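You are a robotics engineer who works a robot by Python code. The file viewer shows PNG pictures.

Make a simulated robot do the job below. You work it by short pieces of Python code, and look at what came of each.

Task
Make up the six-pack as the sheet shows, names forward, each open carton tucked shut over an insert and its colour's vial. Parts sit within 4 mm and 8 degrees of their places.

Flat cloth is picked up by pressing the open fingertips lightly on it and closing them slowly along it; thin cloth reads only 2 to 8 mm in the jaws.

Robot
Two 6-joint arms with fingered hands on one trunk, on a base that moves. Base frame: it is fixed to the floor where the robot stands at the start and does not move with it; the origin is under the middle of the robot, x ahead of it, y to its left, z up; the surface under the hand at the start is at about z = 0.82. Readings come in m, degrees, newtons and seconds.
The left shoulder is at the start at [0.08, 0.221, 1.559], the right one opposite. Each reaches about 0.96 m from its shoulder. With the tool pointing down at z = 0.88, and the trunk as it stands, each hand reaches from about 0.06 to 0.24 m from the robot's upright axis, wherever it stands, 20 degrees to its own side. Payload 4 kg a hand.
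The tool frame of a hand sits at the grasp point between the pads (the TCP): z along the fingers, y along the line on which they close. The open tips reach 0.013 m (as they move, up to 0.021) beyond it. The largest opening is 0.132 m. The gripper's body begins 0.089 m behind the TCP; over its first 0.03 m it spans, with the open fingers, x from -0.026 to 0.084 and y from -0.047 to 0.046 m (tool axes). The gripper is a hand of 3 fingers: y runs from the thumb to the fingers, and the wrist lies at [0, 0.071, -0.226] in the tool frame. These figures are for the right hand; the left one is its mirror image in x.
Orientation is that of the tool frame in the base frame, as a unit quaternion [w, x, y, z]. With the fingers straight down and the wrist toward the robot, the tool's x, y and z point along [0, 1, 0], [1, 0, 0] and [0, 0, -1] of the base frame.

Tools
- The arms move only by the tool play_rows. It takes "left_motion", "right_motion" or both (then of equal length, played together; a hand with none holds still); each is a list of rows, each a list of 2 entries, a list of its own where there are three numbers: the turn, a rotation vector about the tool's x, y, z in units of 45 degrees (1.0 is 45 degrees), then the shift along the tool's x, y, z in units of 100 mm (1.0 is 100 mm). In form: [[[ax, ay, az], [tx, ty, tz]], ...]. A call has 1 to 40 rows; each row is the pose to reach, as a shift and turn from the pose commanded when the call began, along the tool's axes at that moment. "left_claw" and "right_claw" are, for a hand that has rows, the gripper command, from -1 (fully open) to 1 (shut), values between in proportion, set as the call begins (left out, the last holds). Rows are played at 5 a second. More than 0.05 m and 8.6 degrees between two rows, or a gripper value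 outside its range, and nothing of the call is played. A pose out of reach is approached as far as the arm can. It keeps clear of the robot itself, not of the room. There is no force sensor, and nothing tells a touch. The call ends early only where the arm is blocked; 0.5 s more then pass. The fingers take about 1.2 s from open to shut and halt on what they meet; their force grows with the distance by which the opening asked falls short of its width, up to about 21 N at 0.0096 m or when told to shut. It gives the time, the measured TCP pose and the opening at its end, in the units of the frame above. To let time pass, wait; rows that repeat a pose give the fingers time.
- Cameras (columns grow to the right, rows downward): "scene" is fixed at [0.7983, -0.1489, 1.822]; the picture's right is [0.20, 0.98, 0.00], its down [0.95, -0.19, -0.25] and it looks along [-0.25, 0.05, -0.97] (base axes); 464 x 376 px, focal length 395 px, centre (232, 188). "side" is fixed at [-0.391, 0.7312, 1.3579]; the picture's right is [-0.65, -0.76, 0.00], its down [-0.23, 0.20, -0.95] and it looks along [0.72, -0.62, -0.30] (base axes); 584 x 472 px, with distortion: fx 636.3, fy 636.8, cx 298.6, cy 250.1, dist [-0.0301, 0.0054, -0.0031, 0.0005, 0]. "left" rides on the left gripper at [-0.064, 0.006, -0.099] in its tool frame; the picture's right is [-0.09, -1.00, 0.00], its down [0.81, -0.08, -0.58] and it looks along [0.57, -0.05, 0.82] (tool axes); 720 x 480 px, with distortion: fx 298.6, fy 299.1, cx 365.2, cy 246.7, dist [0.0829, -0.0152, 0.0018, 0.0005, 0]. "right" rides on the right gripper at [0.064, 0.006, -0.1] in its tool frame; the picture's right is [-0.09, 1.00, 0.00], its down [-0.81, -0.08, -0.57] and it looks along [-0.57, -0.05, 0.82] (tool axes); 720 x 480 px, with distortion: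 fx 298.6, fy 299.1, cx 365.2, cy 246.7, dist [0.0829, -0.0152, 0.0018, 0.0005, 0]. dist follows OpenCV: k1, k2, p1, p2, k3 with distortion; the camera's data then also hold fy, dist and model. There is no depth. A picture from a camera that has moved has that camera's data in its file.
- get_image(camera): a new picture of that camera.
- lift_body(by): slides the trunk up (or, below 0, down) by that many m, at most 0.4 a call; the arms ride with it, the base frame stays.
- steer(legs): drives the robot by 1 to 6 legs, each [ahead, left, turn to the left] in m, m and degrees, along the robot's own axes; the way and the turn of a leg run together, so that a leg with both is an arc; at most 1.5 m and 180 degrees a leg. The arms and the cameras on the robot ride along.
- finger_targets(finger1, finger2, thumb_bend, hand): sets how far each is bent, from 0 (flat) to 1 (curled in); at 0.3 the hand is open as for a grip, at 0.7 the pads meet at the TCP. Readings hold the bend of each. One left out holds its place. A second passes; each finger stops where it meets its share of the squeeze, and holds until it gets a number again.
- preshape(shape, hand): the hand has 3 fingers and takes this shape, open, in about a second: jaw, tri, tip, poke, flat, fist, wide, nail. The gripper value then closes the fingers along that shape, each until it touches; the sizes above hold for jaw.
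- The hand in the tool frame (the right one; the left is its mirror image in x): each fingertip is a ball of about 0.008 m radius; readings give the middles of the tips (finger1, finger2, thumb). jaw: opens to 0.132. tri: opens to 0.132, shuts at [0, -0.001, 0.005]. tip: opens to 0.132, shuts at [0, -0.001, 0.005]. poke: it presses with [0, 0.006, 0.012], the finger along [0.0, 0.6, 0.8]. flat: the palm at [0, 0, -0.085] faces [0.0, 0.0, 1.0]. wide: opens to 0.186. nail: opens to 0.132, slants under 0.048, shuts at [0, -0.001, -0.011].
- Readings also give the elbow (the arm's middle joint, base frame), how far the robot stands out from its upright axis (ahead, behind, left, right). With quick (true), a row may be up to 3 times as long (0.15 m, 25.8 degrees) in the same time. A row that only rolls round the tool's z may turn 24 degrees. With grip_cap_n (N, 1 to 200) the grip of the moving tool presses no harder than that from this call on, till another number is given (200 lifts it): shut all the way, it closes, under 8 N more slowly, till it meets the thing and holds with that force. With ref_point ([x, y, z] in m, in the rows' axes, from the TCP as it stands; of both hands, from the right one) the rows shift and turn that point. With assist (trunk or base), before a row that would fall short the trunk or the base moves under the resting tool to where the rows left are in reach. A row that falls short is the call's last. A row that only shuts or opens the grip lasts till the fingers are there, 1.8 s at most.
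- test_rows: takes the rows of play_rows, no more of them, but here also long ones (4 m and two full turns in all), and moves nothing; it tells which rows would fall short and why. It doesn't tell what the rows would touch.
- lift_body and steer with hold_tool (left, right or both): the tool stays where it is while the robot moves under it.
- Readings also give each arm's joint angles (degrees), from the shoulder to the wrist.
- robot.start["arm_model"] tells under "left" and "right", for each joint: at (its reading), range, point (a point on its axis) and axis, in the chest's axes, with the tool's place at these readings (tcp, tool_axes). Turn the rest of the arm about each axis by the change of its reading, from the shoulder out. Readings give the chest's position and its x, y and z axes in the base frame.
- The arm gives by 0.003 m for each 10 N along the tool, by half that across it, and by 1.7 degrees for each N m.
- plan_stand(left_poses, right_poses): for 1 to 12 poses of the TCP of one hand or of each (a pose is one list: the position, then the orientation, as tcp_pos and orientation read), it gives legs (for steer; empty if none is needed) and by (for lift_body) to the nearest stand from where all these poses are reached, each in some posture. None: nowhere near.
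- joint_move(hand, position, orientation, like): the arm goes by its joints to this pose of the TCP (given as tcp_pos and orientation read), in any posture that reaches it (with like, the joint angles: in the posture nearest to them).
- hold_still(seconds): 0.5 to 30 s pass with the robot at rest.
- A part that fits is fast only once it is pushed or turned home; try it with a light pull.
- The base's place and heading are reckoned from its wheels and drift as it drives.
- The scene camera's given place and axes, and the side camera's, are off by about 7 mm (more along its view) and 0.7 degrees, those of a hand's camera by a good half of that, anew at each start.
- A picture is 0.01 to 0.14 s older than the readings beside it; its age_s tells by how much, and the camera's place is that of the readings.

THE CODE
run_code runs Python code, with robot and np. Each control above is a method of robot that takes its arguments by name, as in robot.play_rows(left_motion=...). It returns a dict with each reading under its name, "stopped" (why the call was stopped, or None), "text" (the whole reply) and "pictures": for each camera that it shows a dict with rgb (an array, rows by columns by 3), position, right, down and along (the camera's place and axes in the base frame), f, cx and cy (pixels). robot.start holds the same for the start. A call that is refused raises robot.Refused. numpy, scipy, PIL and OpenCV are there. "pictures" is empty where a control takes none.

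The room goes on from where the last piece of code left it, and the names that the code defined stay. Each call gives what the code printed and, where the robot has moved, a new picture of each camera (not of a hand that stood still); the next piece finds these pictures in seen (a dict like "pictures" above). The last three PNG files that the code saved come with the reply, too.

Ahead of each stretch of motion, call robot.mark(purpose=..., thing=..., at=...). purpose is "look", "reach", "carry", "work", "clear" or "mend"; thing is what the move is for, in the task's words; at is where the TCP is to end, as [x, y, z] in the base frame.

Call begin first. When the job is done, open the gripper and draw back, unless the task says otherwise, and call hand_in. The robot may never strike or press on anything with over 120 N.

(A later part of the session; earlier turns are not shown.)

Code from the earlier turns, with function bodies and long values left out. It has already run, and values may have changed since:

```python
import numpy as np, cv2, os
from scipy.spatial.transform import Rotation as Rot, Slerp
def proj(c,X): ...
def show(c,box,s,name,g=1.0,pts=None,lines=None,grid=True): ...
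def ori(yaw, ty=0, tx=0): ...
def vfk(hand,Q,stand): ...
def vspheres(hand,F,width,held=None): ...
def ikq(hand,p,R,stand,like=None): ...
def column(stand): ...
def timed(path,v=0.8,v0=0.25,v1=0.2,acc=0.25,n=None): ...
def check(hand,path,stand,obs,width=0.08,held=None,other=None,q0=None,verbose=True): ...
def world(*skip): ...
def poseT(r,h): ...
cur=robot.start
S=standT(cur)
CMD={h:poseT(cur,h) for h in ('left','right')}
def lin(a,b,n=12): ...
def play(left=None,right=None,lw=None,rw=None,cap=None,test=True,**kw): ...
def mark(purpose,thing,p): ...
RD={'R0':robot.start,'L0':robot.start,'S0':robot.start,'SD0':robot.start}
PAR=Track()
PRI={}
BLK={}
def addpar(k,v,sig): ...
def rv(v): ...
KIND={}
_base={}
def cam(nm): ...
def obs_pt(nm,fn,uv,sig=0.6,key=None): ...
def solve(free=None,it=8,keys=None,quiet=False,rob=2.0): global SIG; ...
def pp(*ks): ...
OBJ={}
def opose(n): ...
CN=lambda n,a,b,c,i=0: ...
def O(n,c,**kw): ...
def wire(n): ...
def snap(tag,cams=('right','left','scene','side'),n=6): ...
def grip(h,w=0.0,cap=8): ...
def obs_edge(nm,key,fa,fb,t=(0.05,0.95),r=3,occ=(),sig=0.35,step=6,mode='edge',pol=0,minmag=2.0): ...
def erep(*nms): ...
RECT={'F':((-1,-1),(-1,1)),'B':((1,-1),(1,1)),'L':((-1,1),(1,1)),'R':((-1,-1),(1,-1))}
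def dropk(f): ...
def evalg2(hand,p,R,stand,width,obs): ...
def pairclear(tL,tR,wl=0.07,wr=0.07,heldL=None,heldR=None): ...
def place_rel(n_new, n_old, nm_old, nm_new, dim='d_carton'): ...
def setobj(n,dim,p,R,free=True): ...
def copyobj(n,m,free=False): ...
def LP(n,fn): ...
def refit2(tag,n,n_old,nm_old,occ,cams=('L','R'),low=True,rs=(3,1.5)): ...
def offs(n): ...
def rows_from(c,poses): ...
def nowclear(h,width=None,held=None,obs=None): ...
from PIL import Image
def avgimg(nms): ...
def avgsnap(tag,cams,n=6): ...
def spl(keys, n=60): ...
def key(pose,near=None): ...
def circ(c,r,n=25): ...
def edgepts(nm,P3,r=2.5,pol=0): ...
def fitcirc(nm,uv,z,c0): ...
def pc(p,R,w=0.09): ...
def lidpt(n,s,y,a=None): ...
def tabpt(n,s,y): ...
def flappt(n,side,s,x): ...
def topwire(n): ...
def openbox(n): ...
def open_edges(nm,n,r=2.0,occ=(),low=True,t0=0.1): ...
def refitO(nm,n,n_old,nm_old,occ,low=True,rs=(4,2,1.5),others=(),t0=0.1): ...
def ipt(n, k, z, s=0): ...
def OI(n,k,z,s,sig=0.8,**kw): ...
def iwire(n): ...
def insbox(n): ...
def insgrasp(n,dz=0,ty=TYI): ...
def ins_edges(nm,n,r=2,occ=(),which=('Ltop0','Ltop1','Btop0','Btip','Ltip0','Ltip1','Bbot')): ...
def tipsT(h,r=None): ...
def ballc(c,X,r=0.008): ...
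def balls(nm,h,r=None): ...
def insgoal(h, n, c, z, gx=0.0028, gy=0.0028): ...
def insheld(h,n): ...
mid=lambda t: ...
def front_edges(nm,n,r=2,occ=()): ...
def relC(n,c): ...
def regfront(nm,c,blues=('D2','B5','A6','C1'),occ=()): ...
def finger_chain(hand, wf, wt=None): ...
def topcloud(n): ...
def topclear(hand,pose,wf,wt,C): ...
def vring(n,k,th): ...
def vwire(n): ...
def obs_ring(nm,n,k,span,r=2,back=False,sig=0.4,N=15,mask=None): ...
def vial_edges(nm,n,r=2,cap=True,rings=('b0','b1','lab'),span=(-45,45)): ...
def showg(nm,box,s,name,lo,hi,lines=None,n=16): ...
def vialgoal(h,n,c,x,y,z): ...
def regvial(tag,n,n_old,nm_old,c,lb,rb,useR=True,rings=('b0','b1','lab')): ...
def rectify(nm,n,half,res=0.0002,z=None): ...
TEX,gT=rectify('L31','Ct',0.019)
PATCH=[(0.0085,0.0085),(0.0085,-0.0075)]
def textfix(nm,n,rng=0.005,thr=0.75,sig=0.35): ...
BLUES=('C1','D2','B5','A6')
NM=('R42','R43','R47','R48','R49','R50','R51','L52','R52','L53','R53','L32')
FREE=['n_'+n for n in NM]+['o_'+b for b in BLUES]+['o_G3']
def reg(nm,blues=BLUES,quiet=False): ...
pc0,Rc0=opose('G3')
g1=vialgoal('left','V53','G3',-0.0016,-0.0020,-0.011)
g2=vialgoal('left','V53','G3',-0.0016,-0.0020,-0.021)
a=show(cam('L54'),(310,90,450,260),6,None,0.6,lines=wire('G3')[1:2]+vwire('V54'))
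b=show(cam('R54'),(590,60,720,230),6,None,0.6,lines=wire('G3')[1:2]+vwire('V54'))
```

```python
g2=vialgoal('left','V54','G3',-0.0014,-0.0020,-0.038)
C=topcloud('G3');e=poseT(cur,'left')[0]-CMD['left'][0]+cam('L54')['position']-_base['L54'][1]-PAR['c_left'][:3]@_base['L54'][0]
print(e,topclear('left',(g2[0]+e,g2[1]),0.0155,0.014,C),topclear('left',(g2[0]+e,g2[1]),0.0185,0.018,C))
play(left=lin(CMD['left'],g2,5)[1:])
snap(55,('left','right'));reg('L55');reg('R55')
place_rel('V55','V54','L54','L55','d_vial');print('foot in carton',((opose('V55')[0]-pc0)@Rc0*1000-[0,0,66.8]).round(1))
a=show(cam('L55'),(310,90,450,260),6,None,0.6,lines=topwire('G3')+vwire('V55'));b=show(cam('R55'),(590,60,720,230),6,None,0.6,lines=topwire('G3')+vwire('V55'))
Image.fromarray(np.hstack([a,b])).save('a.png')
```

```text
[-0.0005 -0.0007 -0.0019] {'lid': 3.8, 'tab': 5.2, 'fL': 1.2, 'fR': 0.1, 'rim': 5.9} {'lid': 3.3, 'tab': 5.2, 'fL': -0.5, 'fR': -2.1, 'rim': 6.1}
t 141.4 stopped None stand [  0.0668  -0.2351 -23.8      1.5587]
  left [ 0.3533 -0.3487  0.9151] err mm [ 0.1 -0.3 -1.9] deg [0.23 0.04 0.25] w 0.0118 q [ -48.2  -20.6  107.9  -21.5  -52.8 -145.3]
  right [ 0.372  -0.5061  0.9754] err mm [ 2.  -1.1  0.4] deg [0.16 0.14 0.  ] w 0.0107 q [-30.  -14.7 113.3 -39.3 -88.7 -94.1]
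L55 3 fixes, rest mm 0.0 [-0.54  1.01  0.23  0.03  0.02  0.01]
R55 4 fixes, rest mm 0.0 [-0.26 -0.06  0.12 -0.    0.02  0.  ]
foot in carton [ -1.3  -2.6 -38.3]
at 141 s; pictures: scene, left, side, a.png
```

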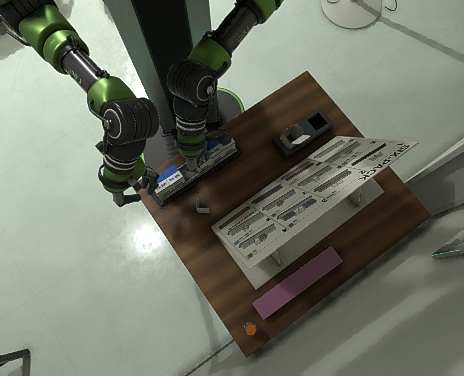

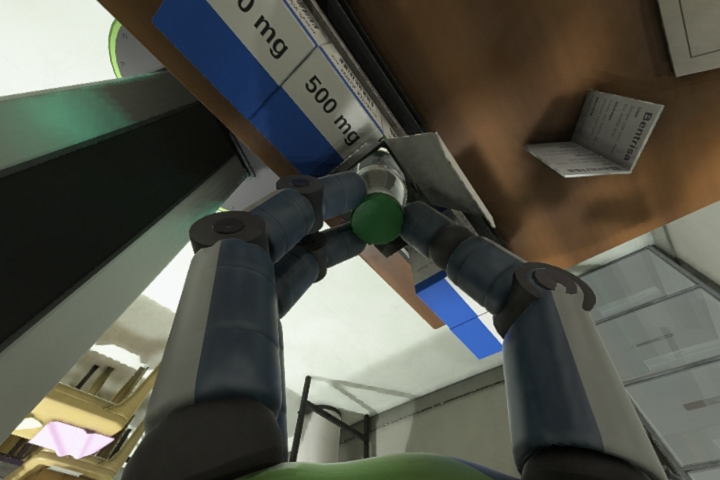

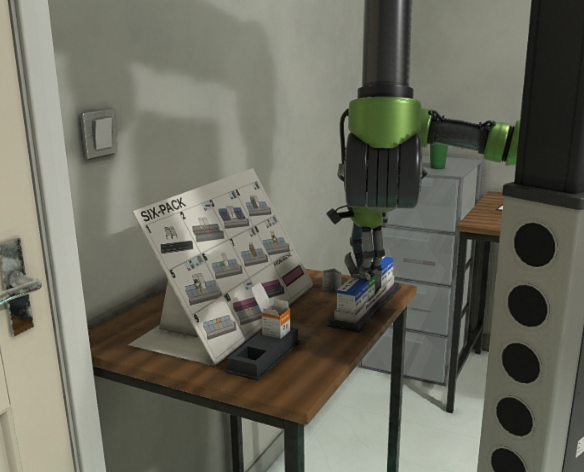

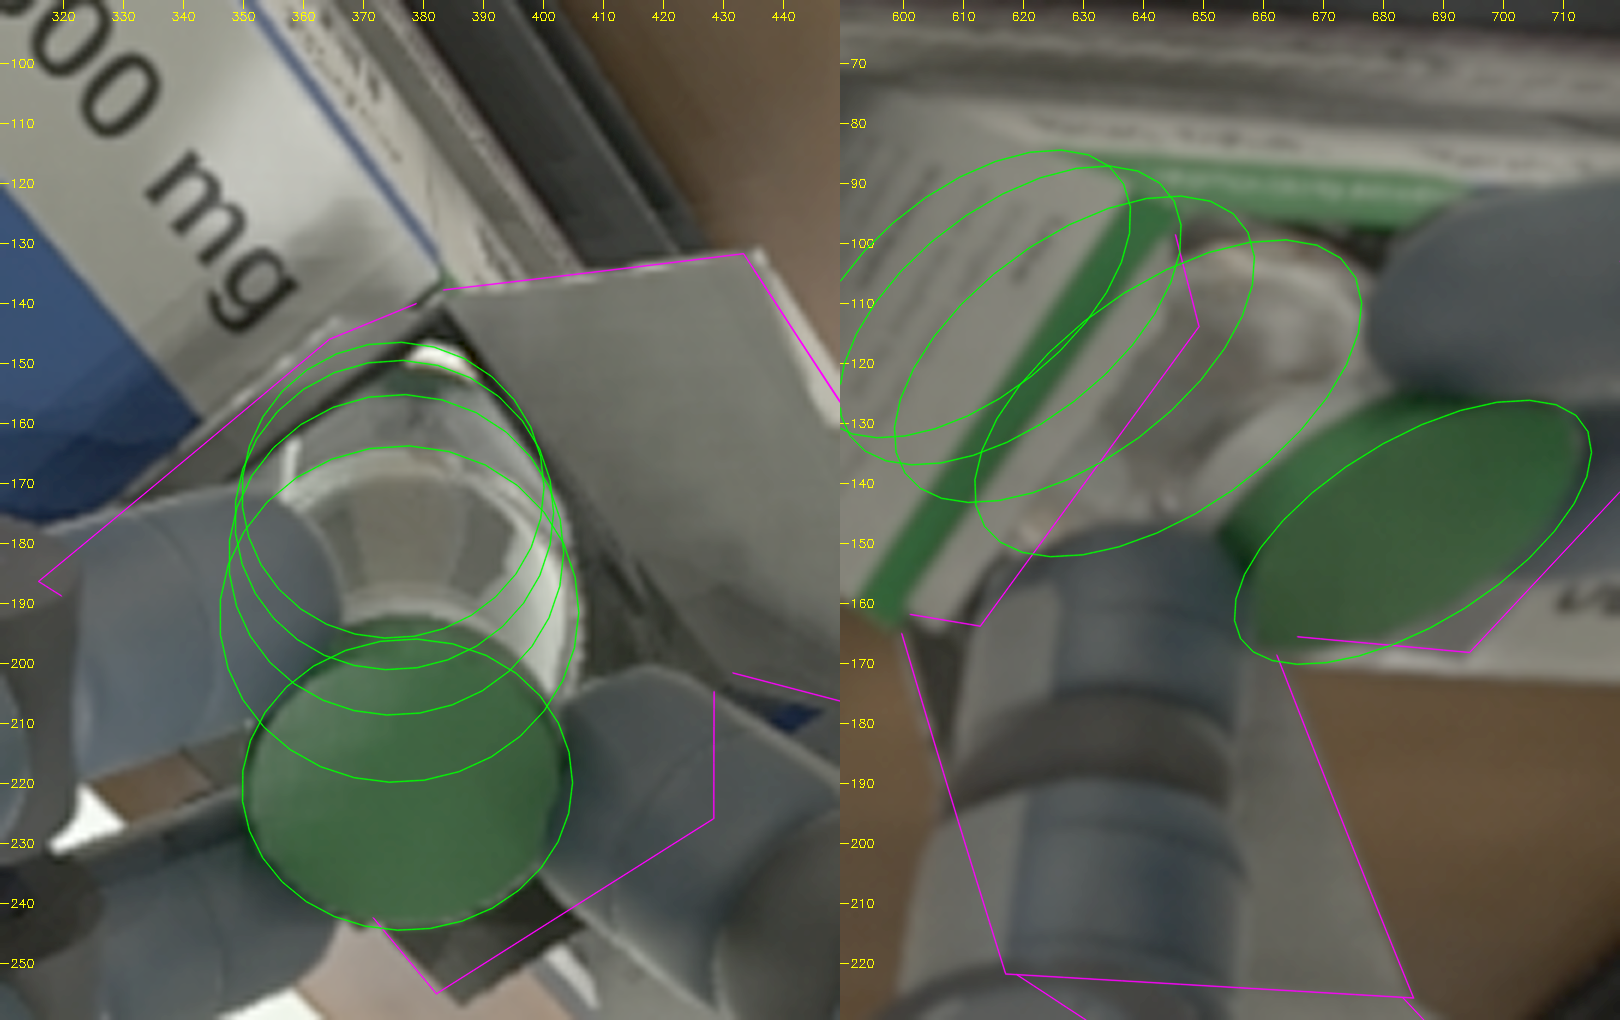

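```python
mark('clear','green vial',CMD['left'][0]+[0,0,0.04])
grip('left',0.0215,6)
snap(56,('left','right'));reg('L56');reg('R56')
setobj('VG','d_vial',pc0+Rc0@[-0.0015,-0.002,0.0007],np.eye(3),False)
a=show(cam('L56'),(310,90,450,260),6,None,0.6,lines=topwire('G3')+vwire('VG')[-1:]);b=show(cam('R56'),(590,60,720,230),6,None,0.6,lines=topwire('G3')+vwire('VG')[-1:])
Image.fromarray(np.hstack([a,b])).save('a.png')
```

```text
t 142.5 stopped None stand [  0.0668  -0.2351 -23.8      1.5587]
  left [ 0.3533 -0.3487  0.9152] err mm [ 0.1 -0.3 -1.8] deg [0.23 0.04 0.25] w 0.0206 q [ -48.2  -20.6  108.   -21.5  -52.7 -145.3]
  right [ 0.372  -0.5061  0.9754] err mm [ 2.  -1.1  0.4] deg [0.16 0.14 0.  ] w 0.0107 q [-30.  -14.7 113.3 -39.3 -88.7 -94.1]
L56 3 fixes, rest mm 0.0 [-0.47  1.1   0.27  0.04  0.02  0.01]
R56 4 fixes, rest mm 0.0 [-0.19 -0.13  0.05 -0.01  0.01  0.  ]
at 143 s; pictures: scene, left, side, a.png
```

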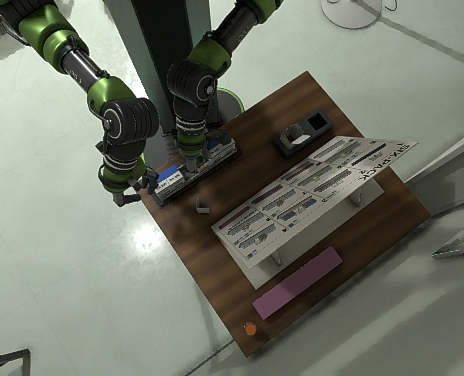

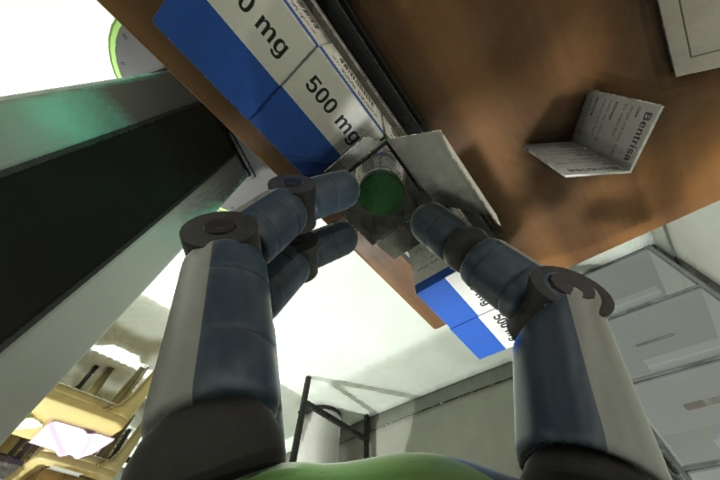

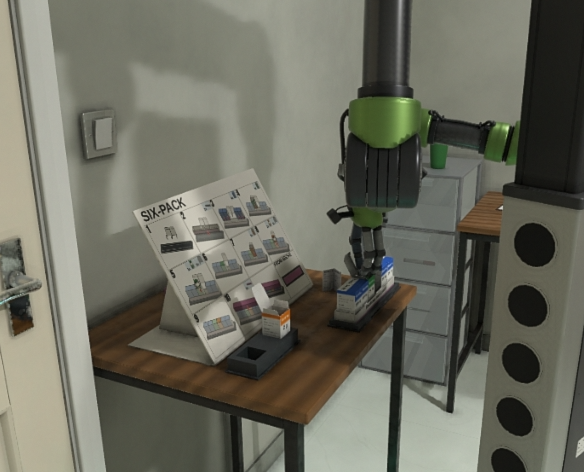

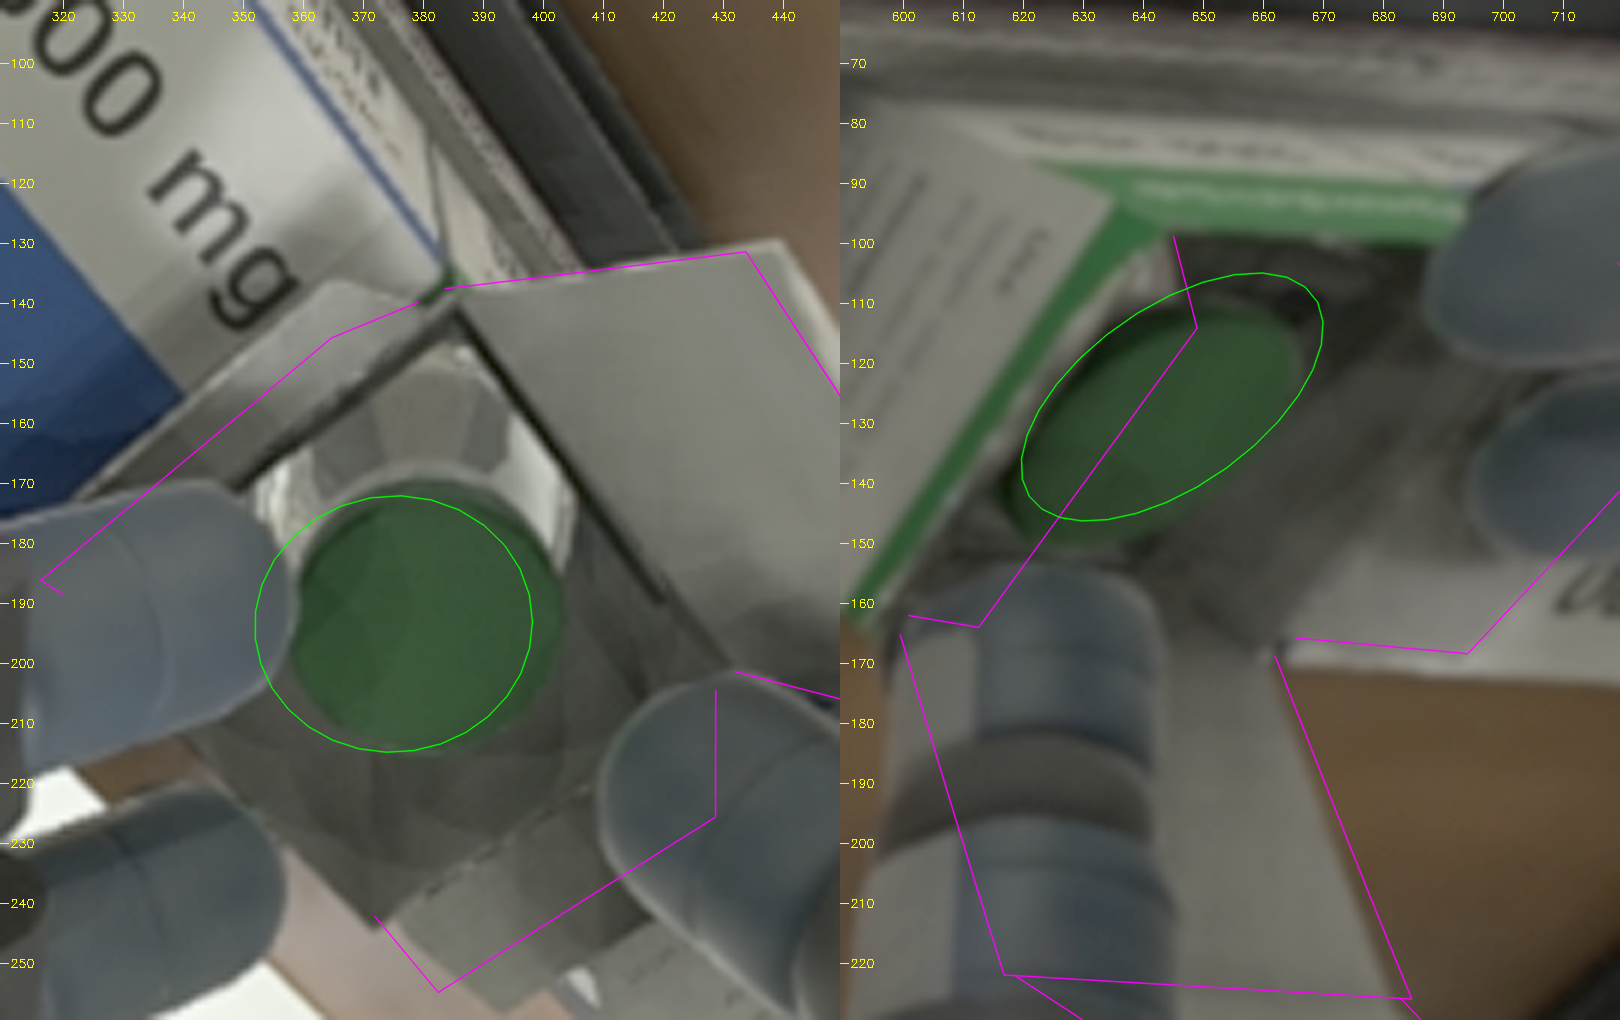

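```python
k0=key(CMD['left'],135)
pathL=spl([k0,(k0[0]-0.002,k0[1]+0.002,0.945,135,0),(0.36,-0.29,0.968,148,-4),(0.385,-0.195,0.968,168,-10)])
k1=key(CMD['right'],95)
pF=pc0+Rc0@[-0.002,0,0.0668+0.034]
pathR=spl([k1,(0.358,-0.42,0.962,94,-5),(pF[0],pF[1]-0.008,0.945,90,-3),list(pF)+[89.3,-3]])
check('left',pathL,S,world(),0.021);check('right',pathR,S,world(),0.068)
tL=timed(pathL,v=0.8,v0=0.25);tR=[CMD['right']]*2+timed(pathR,v=0.6,v1=0.15);print(len(tL),len(tR),pairclear(tL,tR,0.021,0.068))
```

```text
left len 4.6 qmin [ -49.  -33.  109.  -37.  -73. -147.] qmax [ -39.  -21.  124.  -21.  -53. -127.] near {'C1': (0.035, 0, 18), 'D2': (0.008, 0, 19), 'G3_body': (0.007, 0, 19), 'G3_flaps': (-0.004, 0, 19), 'G3_lid': (0.002, 0, 23)}
right len 3.5 qmin [ -58.  -16.   97.  -41. -112.  -94.] qmax [-30.  -5. 114. -36. -88. -61.] near {'B5': (0.026, 59, 24), 'C1': (0.024, 59, 14), 'D2': (0.02, 59, 14), 'G3_body': (0.027, 59, 24), 'G3_flaps': (0.016, 59, 24), 'G3_lid': (0.021, 48, 19)}
9 10 [ 0.048  0.048  0.043  0.032  0.019  0.004 -0.012 -0.026 -0.033 -0.035]
at 143 s; pictures: none, as the robot has not moved
```

```python
pRlow=(pc0+Rc0@[-0.002,0,0.0668+0.015],ori(89.3,-3))
for P_ in ((0.42,-0.15,0.96),(0.445,-0.14,0.965),(0.448,-0.125,0.96),(0.44,-0.17,0.965)):
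    for yaw,ty in ((179,-10),(179,-16),(170,-14)):
        g=(np.array(P_),ori(yaw,ty));d,near,q=evalg2('left',*g,S,0.03,{**world(),'col':column(S)})
        print(P_,yaw,ty,pairclear([g,g],[pathR[-1],pRlow],0.03,0.068),near,q)
```

```text
(0.42, -0.15, 0.96) 179 -10 [-0.009  0.   ] {'Or_lid': (0.034, 24)} [ -22.  -33.  123.  -36.  -68. -132.]
(0.42, -0.15, 0.96) 179 -16 [-0.031 -0.021] {'Or_lid': (0.033, 24)} [ -27.  -30.  120.  -40.  -75. -131.]
(0.42, -0.15, 0.96) 170 -14 [-0.013 -0.005] {'Or_lid': (0.035, 24)} [ -25.  -34.  122.  -36.  -66. -138.]
(0.445, -0.14, 0.965) 179 -10 [0.007 0.016] {'Or_lid': (0.018, 24)} [ -14.  -31.  122.  -33.  -65. -140.]
(0.445, -0.14, 0.965) 179 -16 [-0.014 -0.004] {'Or_lid': (0.018, 24)} [ -20.  -29.  120.  -38.  -72. -138.]
(0.445, -0.14, 0.965) 170 -14 [0.001 0.009] {'Or_lid': (0.019, 24)} [ -17.  -32.  122.  -33.  -63. -147.]
(0.448, -0.125, 0.96) 179 -10 [0.02  0.027] {'Or_lid': (0.013, 24)} [ -10.  -32.  122.  -31.  -62. -143.]
(0.448, -0.125, 0.96) 179 -16 [-0.001  0.006] {'Or_lid': (0.013, 24)} [ -16.  -30.  120.  -37.  -68. -140.]
(0.448, -0.125, 0.96) 170 -14 [0.013 0.02 ] {'Or_lid': (0.013, 24)} [ -12.  -33.  122.  -31.  -60. -150.]
(0.44, -0.17, 0.965) 179 -10 [-0.019 -0.008] {'Or_lid': (0.034, 24)} [ -22.  -29.  121.  -35.  -71. -133.]
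(0.44, -0.17, 0.965) 179 -16 [-0.037 -0.028] {'Or_lid': (0.034, 24)} [ -26.  -26.  118.  -40.  -77. -133.]
(0.44, -0.17, 0.965) 170 -14 [-0.026 -0.014] {} [ -24.  -29.  121.  -36.  -68. -141.]
at 143 s; pictures: none, as the robot has not moved
```

```python
Rposes=[pathR[-1],pRlow,(pc0+[0.03,0,0.115],ori(179)),(pc0+[0,0,0.08],ori(179)),(pc0+[0.02,0,0.125],ori(135))]
RS=[vspheres('right',vfk('right',ikq('right',*g,S),S),0.06) for g in Rposes]
out=[]
for f in (0.36,0.40,0.44):
  for l in (-0.2,-0.16,-0.12,-0.08):
    for z in (0.93,0.965):
      for yaw in (150,170,190):
        for ty in (-10,0,12):
            g=(np.array([f,l,z]),ori(yaw,ty));d,near,q=evalg2('left',*g,S,0.03,{**world(),'col':column(S)})
            if q is None or d<0.02 or abs(q[5])>165 or abs(q[4])<22 or q[2]>140: continue
            A,ra=vspheres('left',vfk('left',q,S),0.03);pcl=min((np.linalg.norm(A[0][:,None]-B[0][None],axis=2)-ra[:,None]-rb[None]).min() for B,rb in RS)
            cp=g[0]+g[1]@[-0.064,0.006,-0.099];v=(pc0+[0,0,0.075]-cp)@g[1];u_=365+299*(v@[-0.09,-1,0])/(v@[0.57,-0.05,0.82]);v_=247+299*(v@[0.81,-0.08,-0.58])/(v@[0.57,-0.05,0.82])
            if pcl>0.03: out.append((f,l,z,yaw,ty,round(pcl,3),round(d,3),int(u_),int(v_),round(np.linalg.norm(v),2),q.astype(int).tolist()))
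for o in out: print(o)
```

```text
(0.36, -0.2, 0.93, 170, 12, np.float64(0.031), np.float64(0.042), 371, 338, np.float64(0.25), [-24, -43, 121, -23, -42, -125])
(0.36, -0.16, 0.93, 150, 0, np.float64(0.04), np.float64(0.047), 454, 397, np.float64(0.27), [-17, -45, 123, -11, -39, -163])
(0.36, -0.16, 0.93, 170, 0, np.float64(0.03), np.float64(0.042), 374, 405, np.float64(0.28), [-30, -43, 122, -34, -53, -122])
(0.36, -0.16, 0.93, 170, 12, np.float64(0.066), np.float64(0.042), 374, 358, np.float64(0.29), [-4, -47, 122, -4, -34, -155])
(0.36, -0.16, 0.93, 190, 12, np.float64(0.055), np.float64(0.039), 303, 352, np.float64(0.29), [-25, -46, 122, -37, -51, -99])
(0.36, -0.16, 0.965, 150, 0, np.float64(0.034), np.float64(0.068), 444, 358, np.float64(0.29), [-17, -47, 129, -10, -44, -165])
(0.36, -0.16, 0.965, 170, 12, np.float64(0.05), np.float64(0.043), 374, 323, np.float64(0.3), [-4, -49, 129, -4, -39, -156])
(0.36, -0.16, 0.965, 190, 12, np.float64(0.04), np.float64(0.062), 308, 317, np.float64(0.3), [-25, -48, 129, -35, -54, -102])
(0.36, -0.12, 0.93, 150, -10, np.float64(0.058), np.float64(0.039), 478, 468, np.float64(0.3), [-23, -48, 123, -28, -42, -151])
(0.36, -0.12, 0.93, 170, -10, np.float64(0.04), np.float64(0.037), 379, 482, np.float64(0.3), [-32, -44, 122, -40, -60, -123])
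(0.36, -0.12, 0.93, 170, 0, np.float64(0.074), np.float64(0.037), 377, 428, np.float64(0.31), [-11, -48, 123, -24, -41, -142])
(0.36, -0.12, 0.93, 190, 0, np.float64(0.052), np.float64(0.037), 289, 422, np.float64(0.31), [-24, -45, 123, -39, -60, -108])
(0.36, -0.12, 0.965, 150, -10, np.float64(0.053), np.float64(0.062), 464, 424, np.float64(0.32), [-23, -50, 129, -26, -46, -154])
(0.36, -0.12, 0.965, 170, -10, np.float64(0.037), np.float64(0.061), 376, 437, np.float64(0.32), [-32, -45, 128, -38, -64, -126])
(0.36, -0.12, 0.965, 170, 0, np.float64(0.061), np.float64(0.061), 376, 390, np.float64(0.33), [-11, -49, 130, -22, -46, -145])
(0.36, -0.12, 0.965, 190, 0, np.float64(0.057), np.float64(0.061), 296, 384, np.float64(0.33), [-24, -47, 129, -37, -64, -111])
(0.36, -0.08, 0.93, 170, -10, np.float64(0.076), np.float64(0.039), 382, 509, np.float64(0.34), [-13, -48, 123, -35, -46, -138])
(0.36, -0.08, 0.93, 190, -10, np.float64(0.049), np.float64(0.041), 272, 503, np.float64(0.34), [-20, -44, 122, -41, -65, -116])
(0.36, -0.08, 0.93, 190, 0, np.float64(0.087), np.float64(0.027), 284, 441, np.float64(0.35), [0, -49, 124, -31, -45, -130])
(0.36, -0.08, 0.965, 170, -10, np.float64(0.078), np.float64(0.062), 379, 464, np.float64(0.35), [-13, -50, 129, -32, -50, -142])
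(0.36, -0.08, 0.965, 190, -10, np.float64(0.055), np.float64(0.064), 282, 458, np.float64(0.35), [-20, -46, 128, -40, -69, -119])
(0.36, -0.08, 0.965, 190, 0, np.float64(0.092), np.float64(0.027), 291, 404, np.float64(0.36), [0, -51, 130, -29, -49, -133])
(0.4, -0.16, 0.965, 170, 0, np.float64(0.032), np.float64(0.053), 330, 368, np.float64(0.3), [-15, -40, 127, -23, -53, -142])
(0.4, -0.16, 0.965, 190, 12, np.float64(0.051), np.float64(0.051), 266, 310, np.float64(0.3), [-9, -43, 127, -25, -50, -122])
(0.4, -0.12, 0.965, 170, -10, np.float64(0.033), np.float64(0.049), 332, 440, np.float64(0.32), [-17, -41, 127, -32, -58, -142])
(0.4, -0.12, 0.965, 170, 0, np.float64(0.069), np.float64(0.022), 336, 391, np.float64(0.33), [1, -44, 128, -11, -46, -162])
(0.4, -0.12, 0.965, 190, 0, np.float64(0.047), np.float64(0.049), 254, 378, np.float64(0.33), [-10, -42, 128, -31, -59, -127])
(0.4, -0.08, 0.93, 190, -10, np.float64(0.04), np.float64(0.021), 222, 496, np.float64(0.34), [-8, -39, 120, -37, -60, -129])
(0.4, -0.08, 0.965, 170, -10, np.float64(0.07), np.float64(0.025), 337, 466, np.float64(0.36), [0, -45, 128, -22, -48, -160])
(0.4, -0.08, 0.965, 190, -10, np.float64(0.046), np.float64(0.052), 238, 451, np.float64(0.35), [-8, -41, 127, -36, -64, -132])
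(0.44, -0.2, 0.93, 170, 12, np.float64(0.036), np.float64(0.036), 274, 339, np.float64(0.27), [-3, -33, 117, -3, -43, -157])
(0.44, -0.2, 0.965, 170, 12, np.float64(0.041), np.float64(0.036), 283, 303, np.float64(0.29), [-3, -34, 123, -3, -48, -158])
(0.44, -0.16, 0.965, 170, 0, np.float64(0.034), np.float64(0.03), 287, 370, np.float64(0.31), [-7, -35, 125, -16, -53, -154])
(0.44, -0.16, 0.965, 190, 12, np.float64(0.05), np.float64(0.026), 221, 303, np.float64(0.31), [-1, -37, 125, -18, -50, -134])
(0.44, -0.12, 0.965, 170, -10, np.float64(0.034), np.float64(0.021), 288, 443, np.float64(0.33), [-7, -36, 125, -25, -56, -154])
(0.44, -0.12, 0.965, 190, 0, np.float64(0.047), np.float64(0.021), 210, 371, np.float64(0.34), [-2, -36, 125, -26, -58, -137])
(0.44, -0.08, 0.965, 190, -10, np.float64(0.051), np.float64(0.027), 192, 444, np.float64(0.36), [0, -35, 124, -32, -62, -141])
at 143 s; pictures: none, as the robot has not moved
```

```python
pathL=spl([k0,(k0[0]-0.002,k0[1]+0.002,0.943,135,0),(0.356,-0.28,0.955,148,3),(0.365,-0.165,0.94,168,10)])
check('left',pathL,S,world(),0.021)
tL=timed(pathL,v=0.8,v0=0.25);tR=[CMD['right']]*3+timed(pathR,v=0.6,v1=0.15);pcl=pairclear(tL,tR,0.021,0.068);print(len(tL),len(tR),pcl)
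assert pcl.min()>0.03
mark('reach','dust flaps of the green carton',pathR[-1][0])
play(left=tL,right=tR,rw=0.068)
snap(57,('left','right','side'));reg('L57');reg('R57')
a=show(cam('R57'),(230,110,500,340),4,None,0.6,lines=topwire('G3')+wire('G3')[1:2]+balls('R57','right'));Image.fromarray(a).save('a.png')
show(cam('L57'),(290,280,460,420),6,'b.png',0.6,lines=topwire('G3'))
```

```text
left len 4.6 qmin [ -49.  -46.  109.  -23.  -58. -151.] qmax [  -8.  -21.  125.   -9.  -38. -135.] near {'C1': (0.035, 0, 18), 'D2': (0.008, 0, 19), 'G3_body': (0.007, 0, 19), 'G3_flaps': (-0.004, 0, 19), 'G3_lid': (0.002, 0, 23)}
8 11 [0.048 0.061 0.092 0.111 0.119 0.12  0.115 0.101 0.079 0.066 0.061]
t 145.6 stopped None stand [  0.0668  -0.2351 -23.8      1.5587]
  left [ 0.3638 -0.1634  0.9371] err mm [-1.2  1.6 -2.9] deg [ 0.33 -0.19  0.25] w 0.0207 q [  -8.   -45.3  123.3   -9.6  -37.8 -150.9]
  right [ 0.3525 -0.3456  0.9284] err mm [ 2.4 -1.6 -1.6] deg [-0.09 -0.26  0.11] w 0.0681 q [ -58.1   -4.5   96.2  -36.4 -110.6  -61.8]
L57 3 fixes, rest mm 0.4 [-1.79  0.37  0.24  0.01  0.12 -0.02]
R57 5 fixes, rest mm 0.0 [-0.34 -0.28  0.03 -0.01  0.    0.02]
at 146 s; pictures: scene, right, left, side, a.png, b.png
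```

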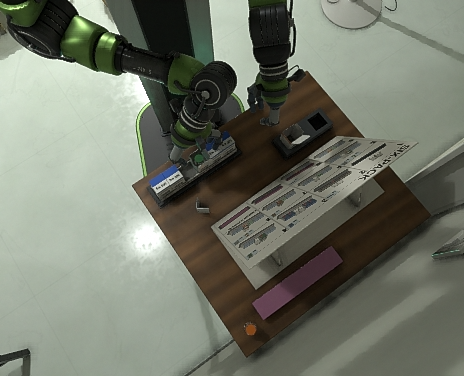

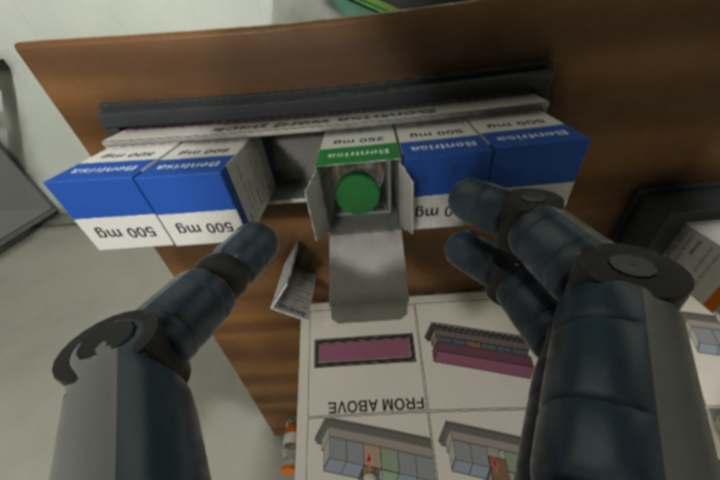

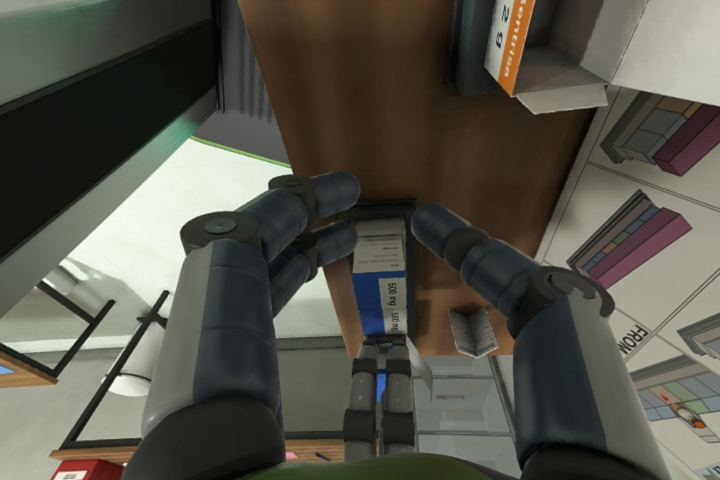

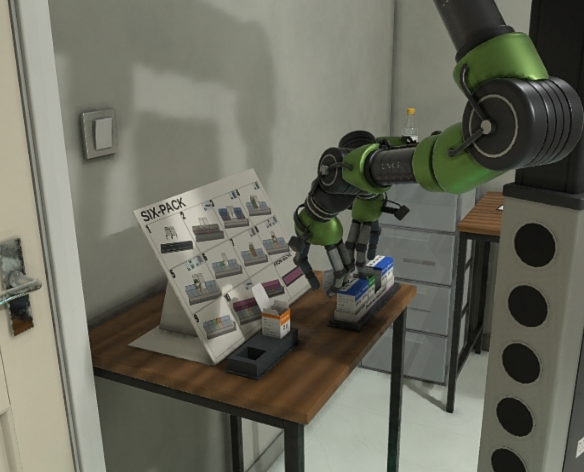

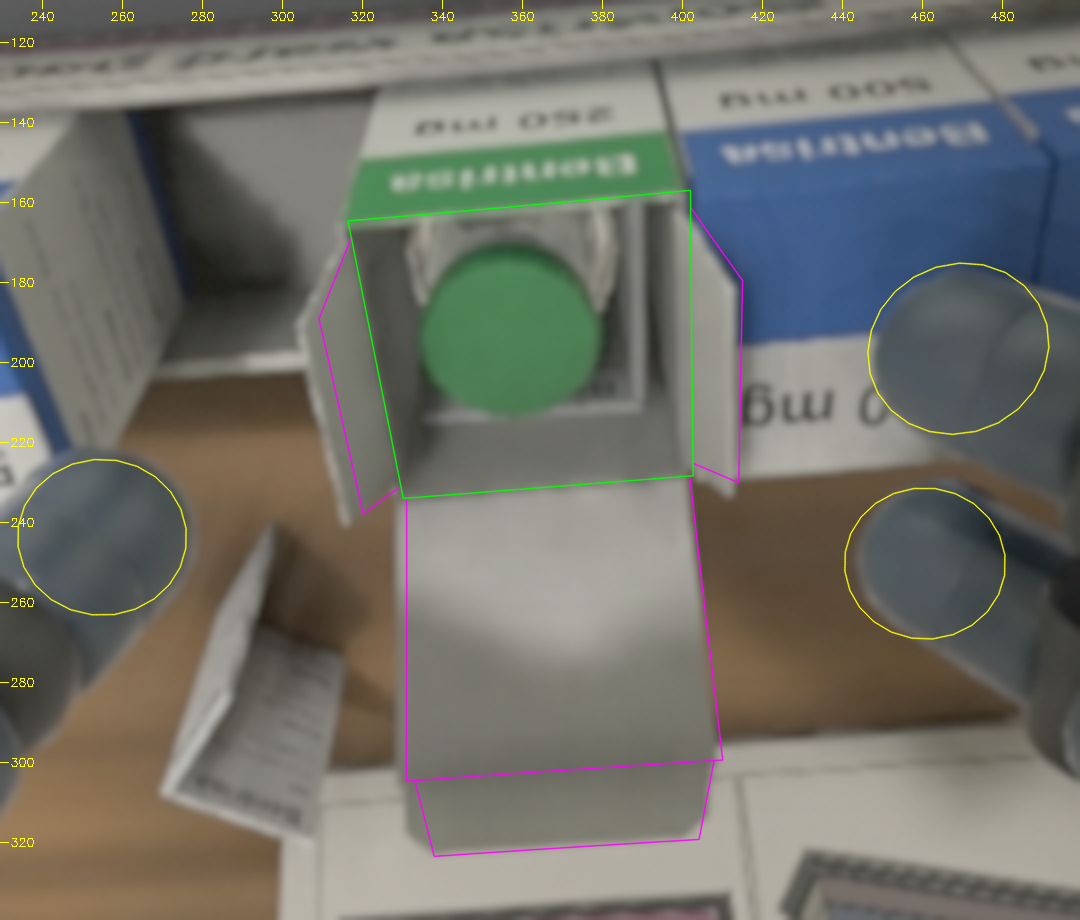

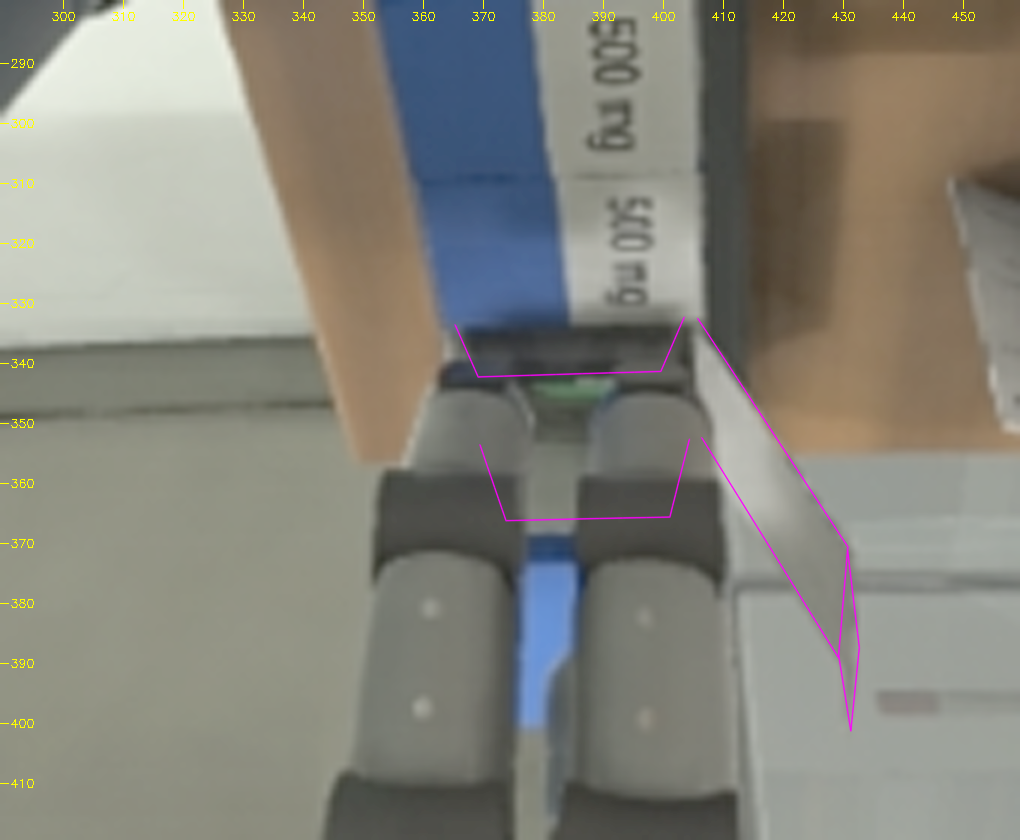

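```python
MOUNT={'right':(np.array([0.064,0.006,-0.1]),None),'left':(np.array([-0.064,0.006,-0.099]),None)}
def mount(h):
    Ts=[];Rs=[]
    for nm in KIND:
        if KIND[nm]==h and nm in _base:
            R,t=_base[nm];p,Rt=poseT(RD[nm],h);Ts.append((t-p)@Rt);Rs.append(R@Rt)
    return np.median(Ts,0),Rot.from_matrix(Rs).mean().as_matrix(),np.std(Ts[-25:],0)
for h in ('left','right'):
    t,R,sd=mount(h);d=PAR['c_'+h];MOUNT[h]=(t+d[:3]@R,rv(d[3:])@R);print(h,t,sd,MOUNT[h][0]);addpar('tc_'+h,[0,0,0,0,0,0],[0.002]*3+[0.3]*3)
def toolpose(nm):
    h=KIND[nm];c=cam(nm);Rc=np.stack([c['right'],c['down'],c['along']]);t,R=MOUNT[h];d=PAR['tc_'+h];Rt=Rc.T@R
    return c['position']-Rt@t+Rt@d[:3],Rt@rv(d[3:])
def tiptool(nm):
    h=KIND[nm];T=np.array(RD[nm][h+'_fingertips']);T[:,0]=np.array([0.012,-0.012,0])*(1 if h=='right' else -1);T[:,2]=[0.0052,0.0052,0.004];return T
def tipsC(nm):
    p,R=toolpose(nm);return p+tiptool(nm)@R.T
def obs_balls(nm,r=4,which=(0,1,2),span=60):
    c=cam(nm);p,R=toolpose(nm);X=tipsC(nm);T=tiptool(nm)
    for i in which:
        w=abs(T[i,1]);dj=np.interp(w,[0.008,0.043,0.074],[0.028,0.052,0.065]);dz=np.interp(w,[0.008,0.043,0.074],[-0.013,-0.02,-0.021])
        ax=R@(T[i]-[T[i,0],np.sign(T[i,1])*dj,dz]);d=X[i]-c['position'];d/=np.linalg.norm(d);a=ax-d*(ax@d);a/=np.linalg.norm(a);b=np.cross(d,a);t=np.radians(np.linspace(-span,span,13))
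        off=(np.outer(np.cos(t),a)+np.outer(np.sin(t),b))@R
        f=lambda i=i,off=off:tipsC(nm)[i]+(off*PAR['rball'][0])@toolpose(nm)[1].T
        uv=edgepts(nm,f(),r);u0=proj(c,f());Tn=np.gradient(u0,axis=0);Tn/=np.linalg.norm(Tn,axis=1)[:,None];nn=np.c_[-Tn[:,1],Tn[:,0]]
        BLK[(nm,('ball',i))]=lambda f=f,uv=uv,nn=nn:((proj(cam(nm),f())-uv)*nn).sum(1)/1.5
addpar('rball',[0.008],0.0003)
RB=['R35','R36','R43','R44','R45','R50','R51','R57'];LB=['L32','L34','L35','L36','L56','L57']
for rr_ in (5,3,2):
    for nm in RB+LB: obs_balls(nm,rr_)
    solve(free=['tc_left','tc_right','rball'],keys=lambda k:isinstance(k[1],tuple) and k[1][0]=='ball',quiet=rr_>2)
pp('tc_left','tc_right','rball')
def balls(nm,of=None): return [(ballc(cam(nm),X),(255,255,0)) for X in tipsC(of or nm)]
O('G3',(-1,-1,1),R57=(315.6,165));O('G3',(-1,1,1),R57=(400.3,157.8));O('G3',(1,-1,1),R57=(328.6,234.7));O('G3',(1,1,1),R57=(402,229.3))
PRI['o_G3'][0][:]=PAR['o_G3'];solve(free=['o_G3'],keys=lambda k:k[0]=='R57');pc0,Rc0=opose('G3');print(offs('G3')*1000,PAR['o_G3'])
def inC(X,c='G3'): p,R=opose(c);return ((X-p)@R*1000-[0,0,66.8]).round(1)
print(inC(tipsC('R57')),inC(toolpose('R57')[0]),inC(poseT(cur,'right')[0]),inC(CMD['right'][0]))
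show(cam('R57'),(230,110,500,340),4,'a.png',0.6,lines=wire('G3')[1:2]+balls('R57'))
show(cam('L57'),(290,280,460,420),6,'b.png',0.6,lines=balls('L57','R57'))
```

```text
left [-0.0644  0.0063 -0.099 ] [0.0009 0.0008 0.0007] [-0.0643  0.013  -0.1076]
right [ 0.0644  0.0063 -0.0993] [0.0009 0.0009 0.0006] [ 0.0652  0.0078 -0.0975]
cost 200 blocks 42 bad []
tc_left [ 0.0002 -0.0003  0.0017 -0.3726  0.0826 -0.2346] +- [0.0002 0.0001 0.0004 0.2452 0.2839 0.1526]
tc_right [ 0.0004  0.0009  0.0001 -0.5522  0.3004  0.3326] +- [0.0001 0.0001 0.0002 0.1912 0.264  0.1265]
rball [0.0081] +- [0.0001]
cost 2 blocks 4 bad []
[ 0.4169 20.1358  3.0455] [ 0.3523 -0.3446  0.0083 -0.8517  0.      0.    ]
[[-12.5  42.9  28.3]
 [ 11.5  41.8  29.5]
 [ -0.3 -42.9  29.3]] [-0.6 -0.  33.7] [ 0.2 -1.  32.4] [-2.2  0.6 34. ]
at 146 s; pictures: a.png, b.png
```

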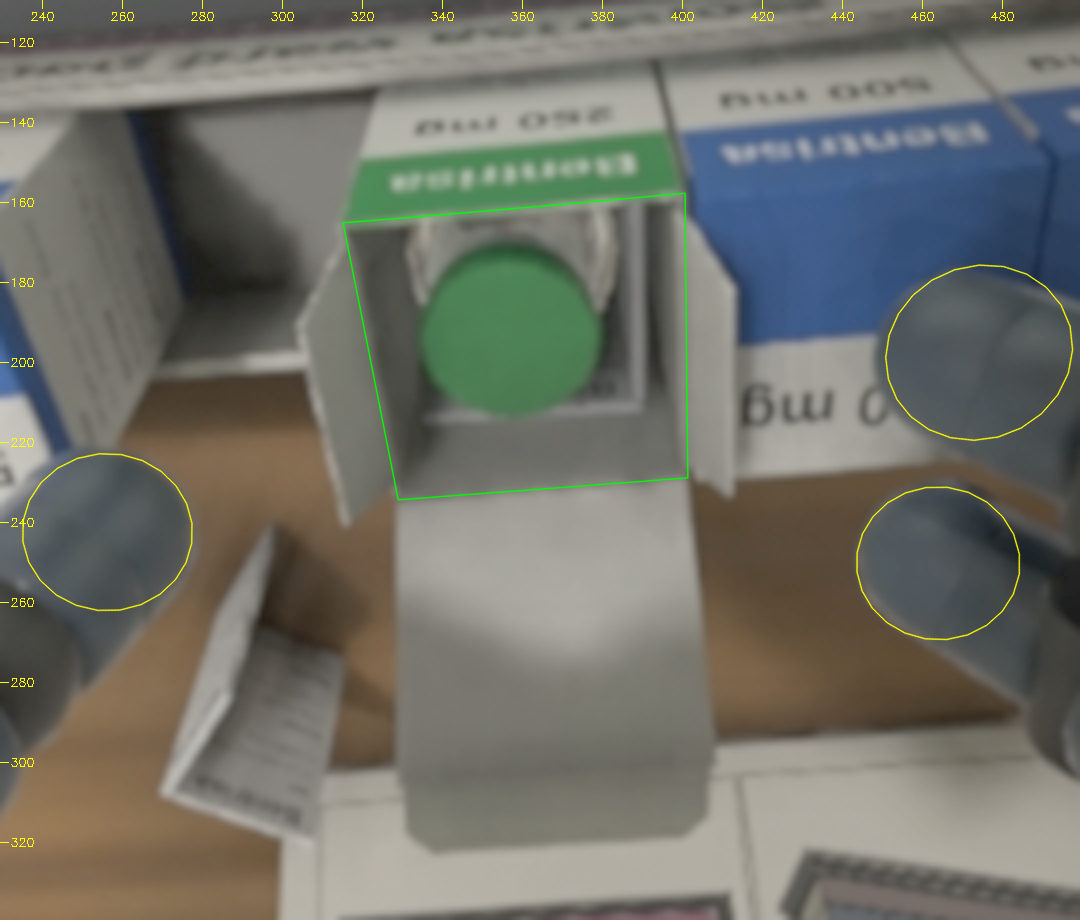

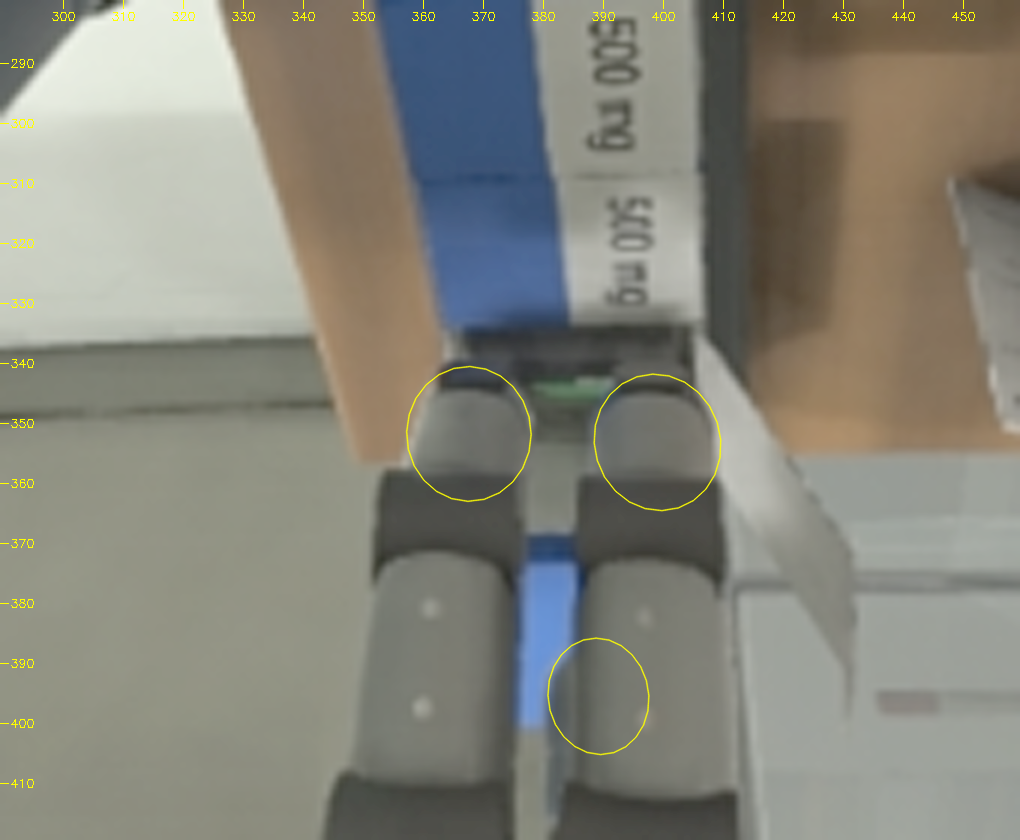

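```python
def moveC(h,nm,target_mm,idx=None,c='G3',R=None):
    # CMD pose that brings the TCP (or tip idx) seen in picture nm to target (carton frame, mm over the rim)
    p,Rc=opose(c);X=toolpose(nm)[0] if idx is None else tipsC(nm)[idx];return (CMD[h][0]+(p+Rc@(np.array(target_mm)/1000+[0,0,0.0668])-X),CMD[h][1] if R is None else R)
g=moveC('right','R57',[-1.5,0.3,16.4])
play(right=timed(lin(CMD['right'],g),v=0.14,v0=0.1,v1=0.06),rw=0.064)
snap(58,('right','left'));reg('R58');reg('L58');print(inC(tipsC('R58')))
```

```text
t 146.5 stopped None stand [  0.0668  -0.2351 -23.8      1.5587]
  left [ 0.3638 -0.1633  0.9371] err mm [-1.2  1.7 -2.9] deg [ 0.33 -0.19  0.25] w 0.0207 q [  -8.   -45.3  123.3   -9.6  -37.8 -150.9]
  right [ 0.3502 -0.3434  0.9111] err mm [ 1.   0.2 -1.6] deg [-0.18 -0.12  0.22] w 0.0639 q [ -58.3   -4.4   93.2  -35.7 -108.3  -59.7]
R58 3 fixes, rest mm 0.1 [-0.11  0.95  0.07  0.04 -0.    0.02]
L58 2 fixes, rest mm 0.2 [-1.82  0.37  0.12  0.02  0.11 -0.02]
[[-14.8  39.6  10.3]
 [  9.1  40.8  11.5]
 [ -2.6 -41.5  11.5]]
at 146 s; pictures: scene, right, side
```

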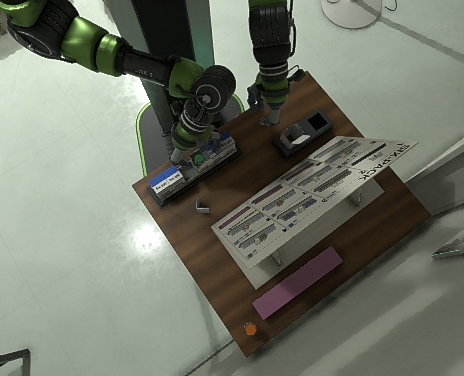

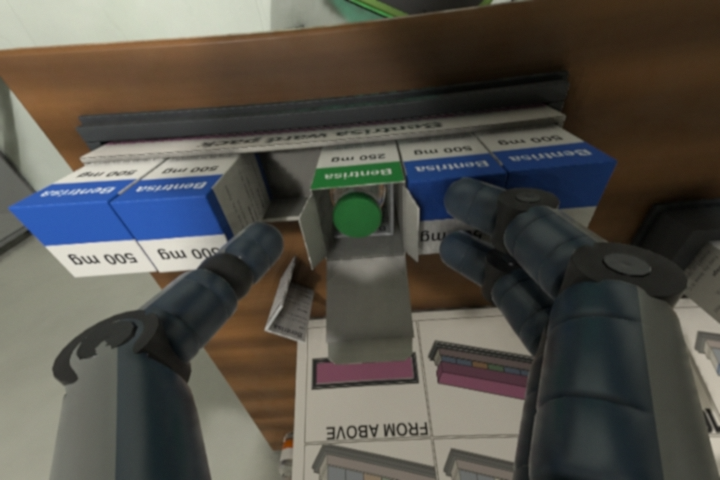

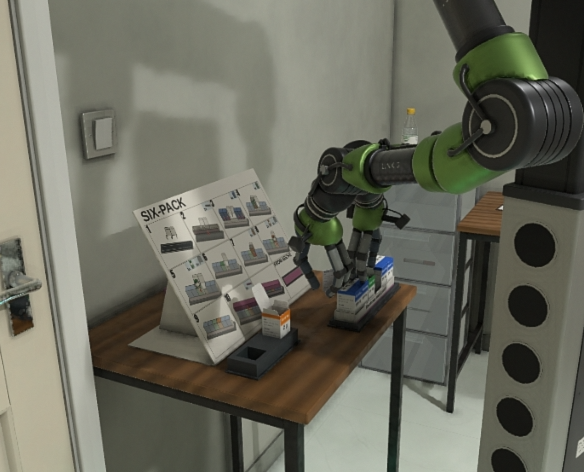

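```python
mark('work','dust flaps of the green carton',CMD['right'][0])
grip('right',0.010,3)
snap(59,('right','left'));reg('R59');reg('L59');print(inC(tipsC('R59')))
show(cam('R59'),(270,130,470,340),5,'a.png',0.6,lines=wire('G3')[1:2])
show(cam('L59'),(320,280,460,420),6,'b.png',0.6)
```

```text
t 147.7 stopped None stand [  0.0668  -0.2351 -23.8      1.5587]
  left [ 0.3638 -0.1633  0.9371] err mm [-1.2  1.7 -2.9] deg [ 0.33 -0.19  0.25] w 0.0207 q [  -8.   -45.3  123.3   -9.6  -37.8 -150.9]
  right [ 0.3503 -0.3434  0.9111] err mm [ 1.1  0.2 -1.6] deg [-0.21 -0.23  0.34] w 0.0183 q [ -58.3   -4.4   93.2  -35.7 -108.3  -59.7]
R59 4 fixes, rest mm 0.1 [-0.04  0.87  0.3   0.03 -0.02  0.01]
L59 4 fixes, rest mm 0.6 [-1.83  0.28  0.36 -0.01  0.12 -0.02]
[[-14.6  16.8  10.1]
 [  9.3  16.7  11.3]
 [ -2.6 -15.   11.7]]
at 148 s; pictures: scene, right, side, a.png, b.png
```

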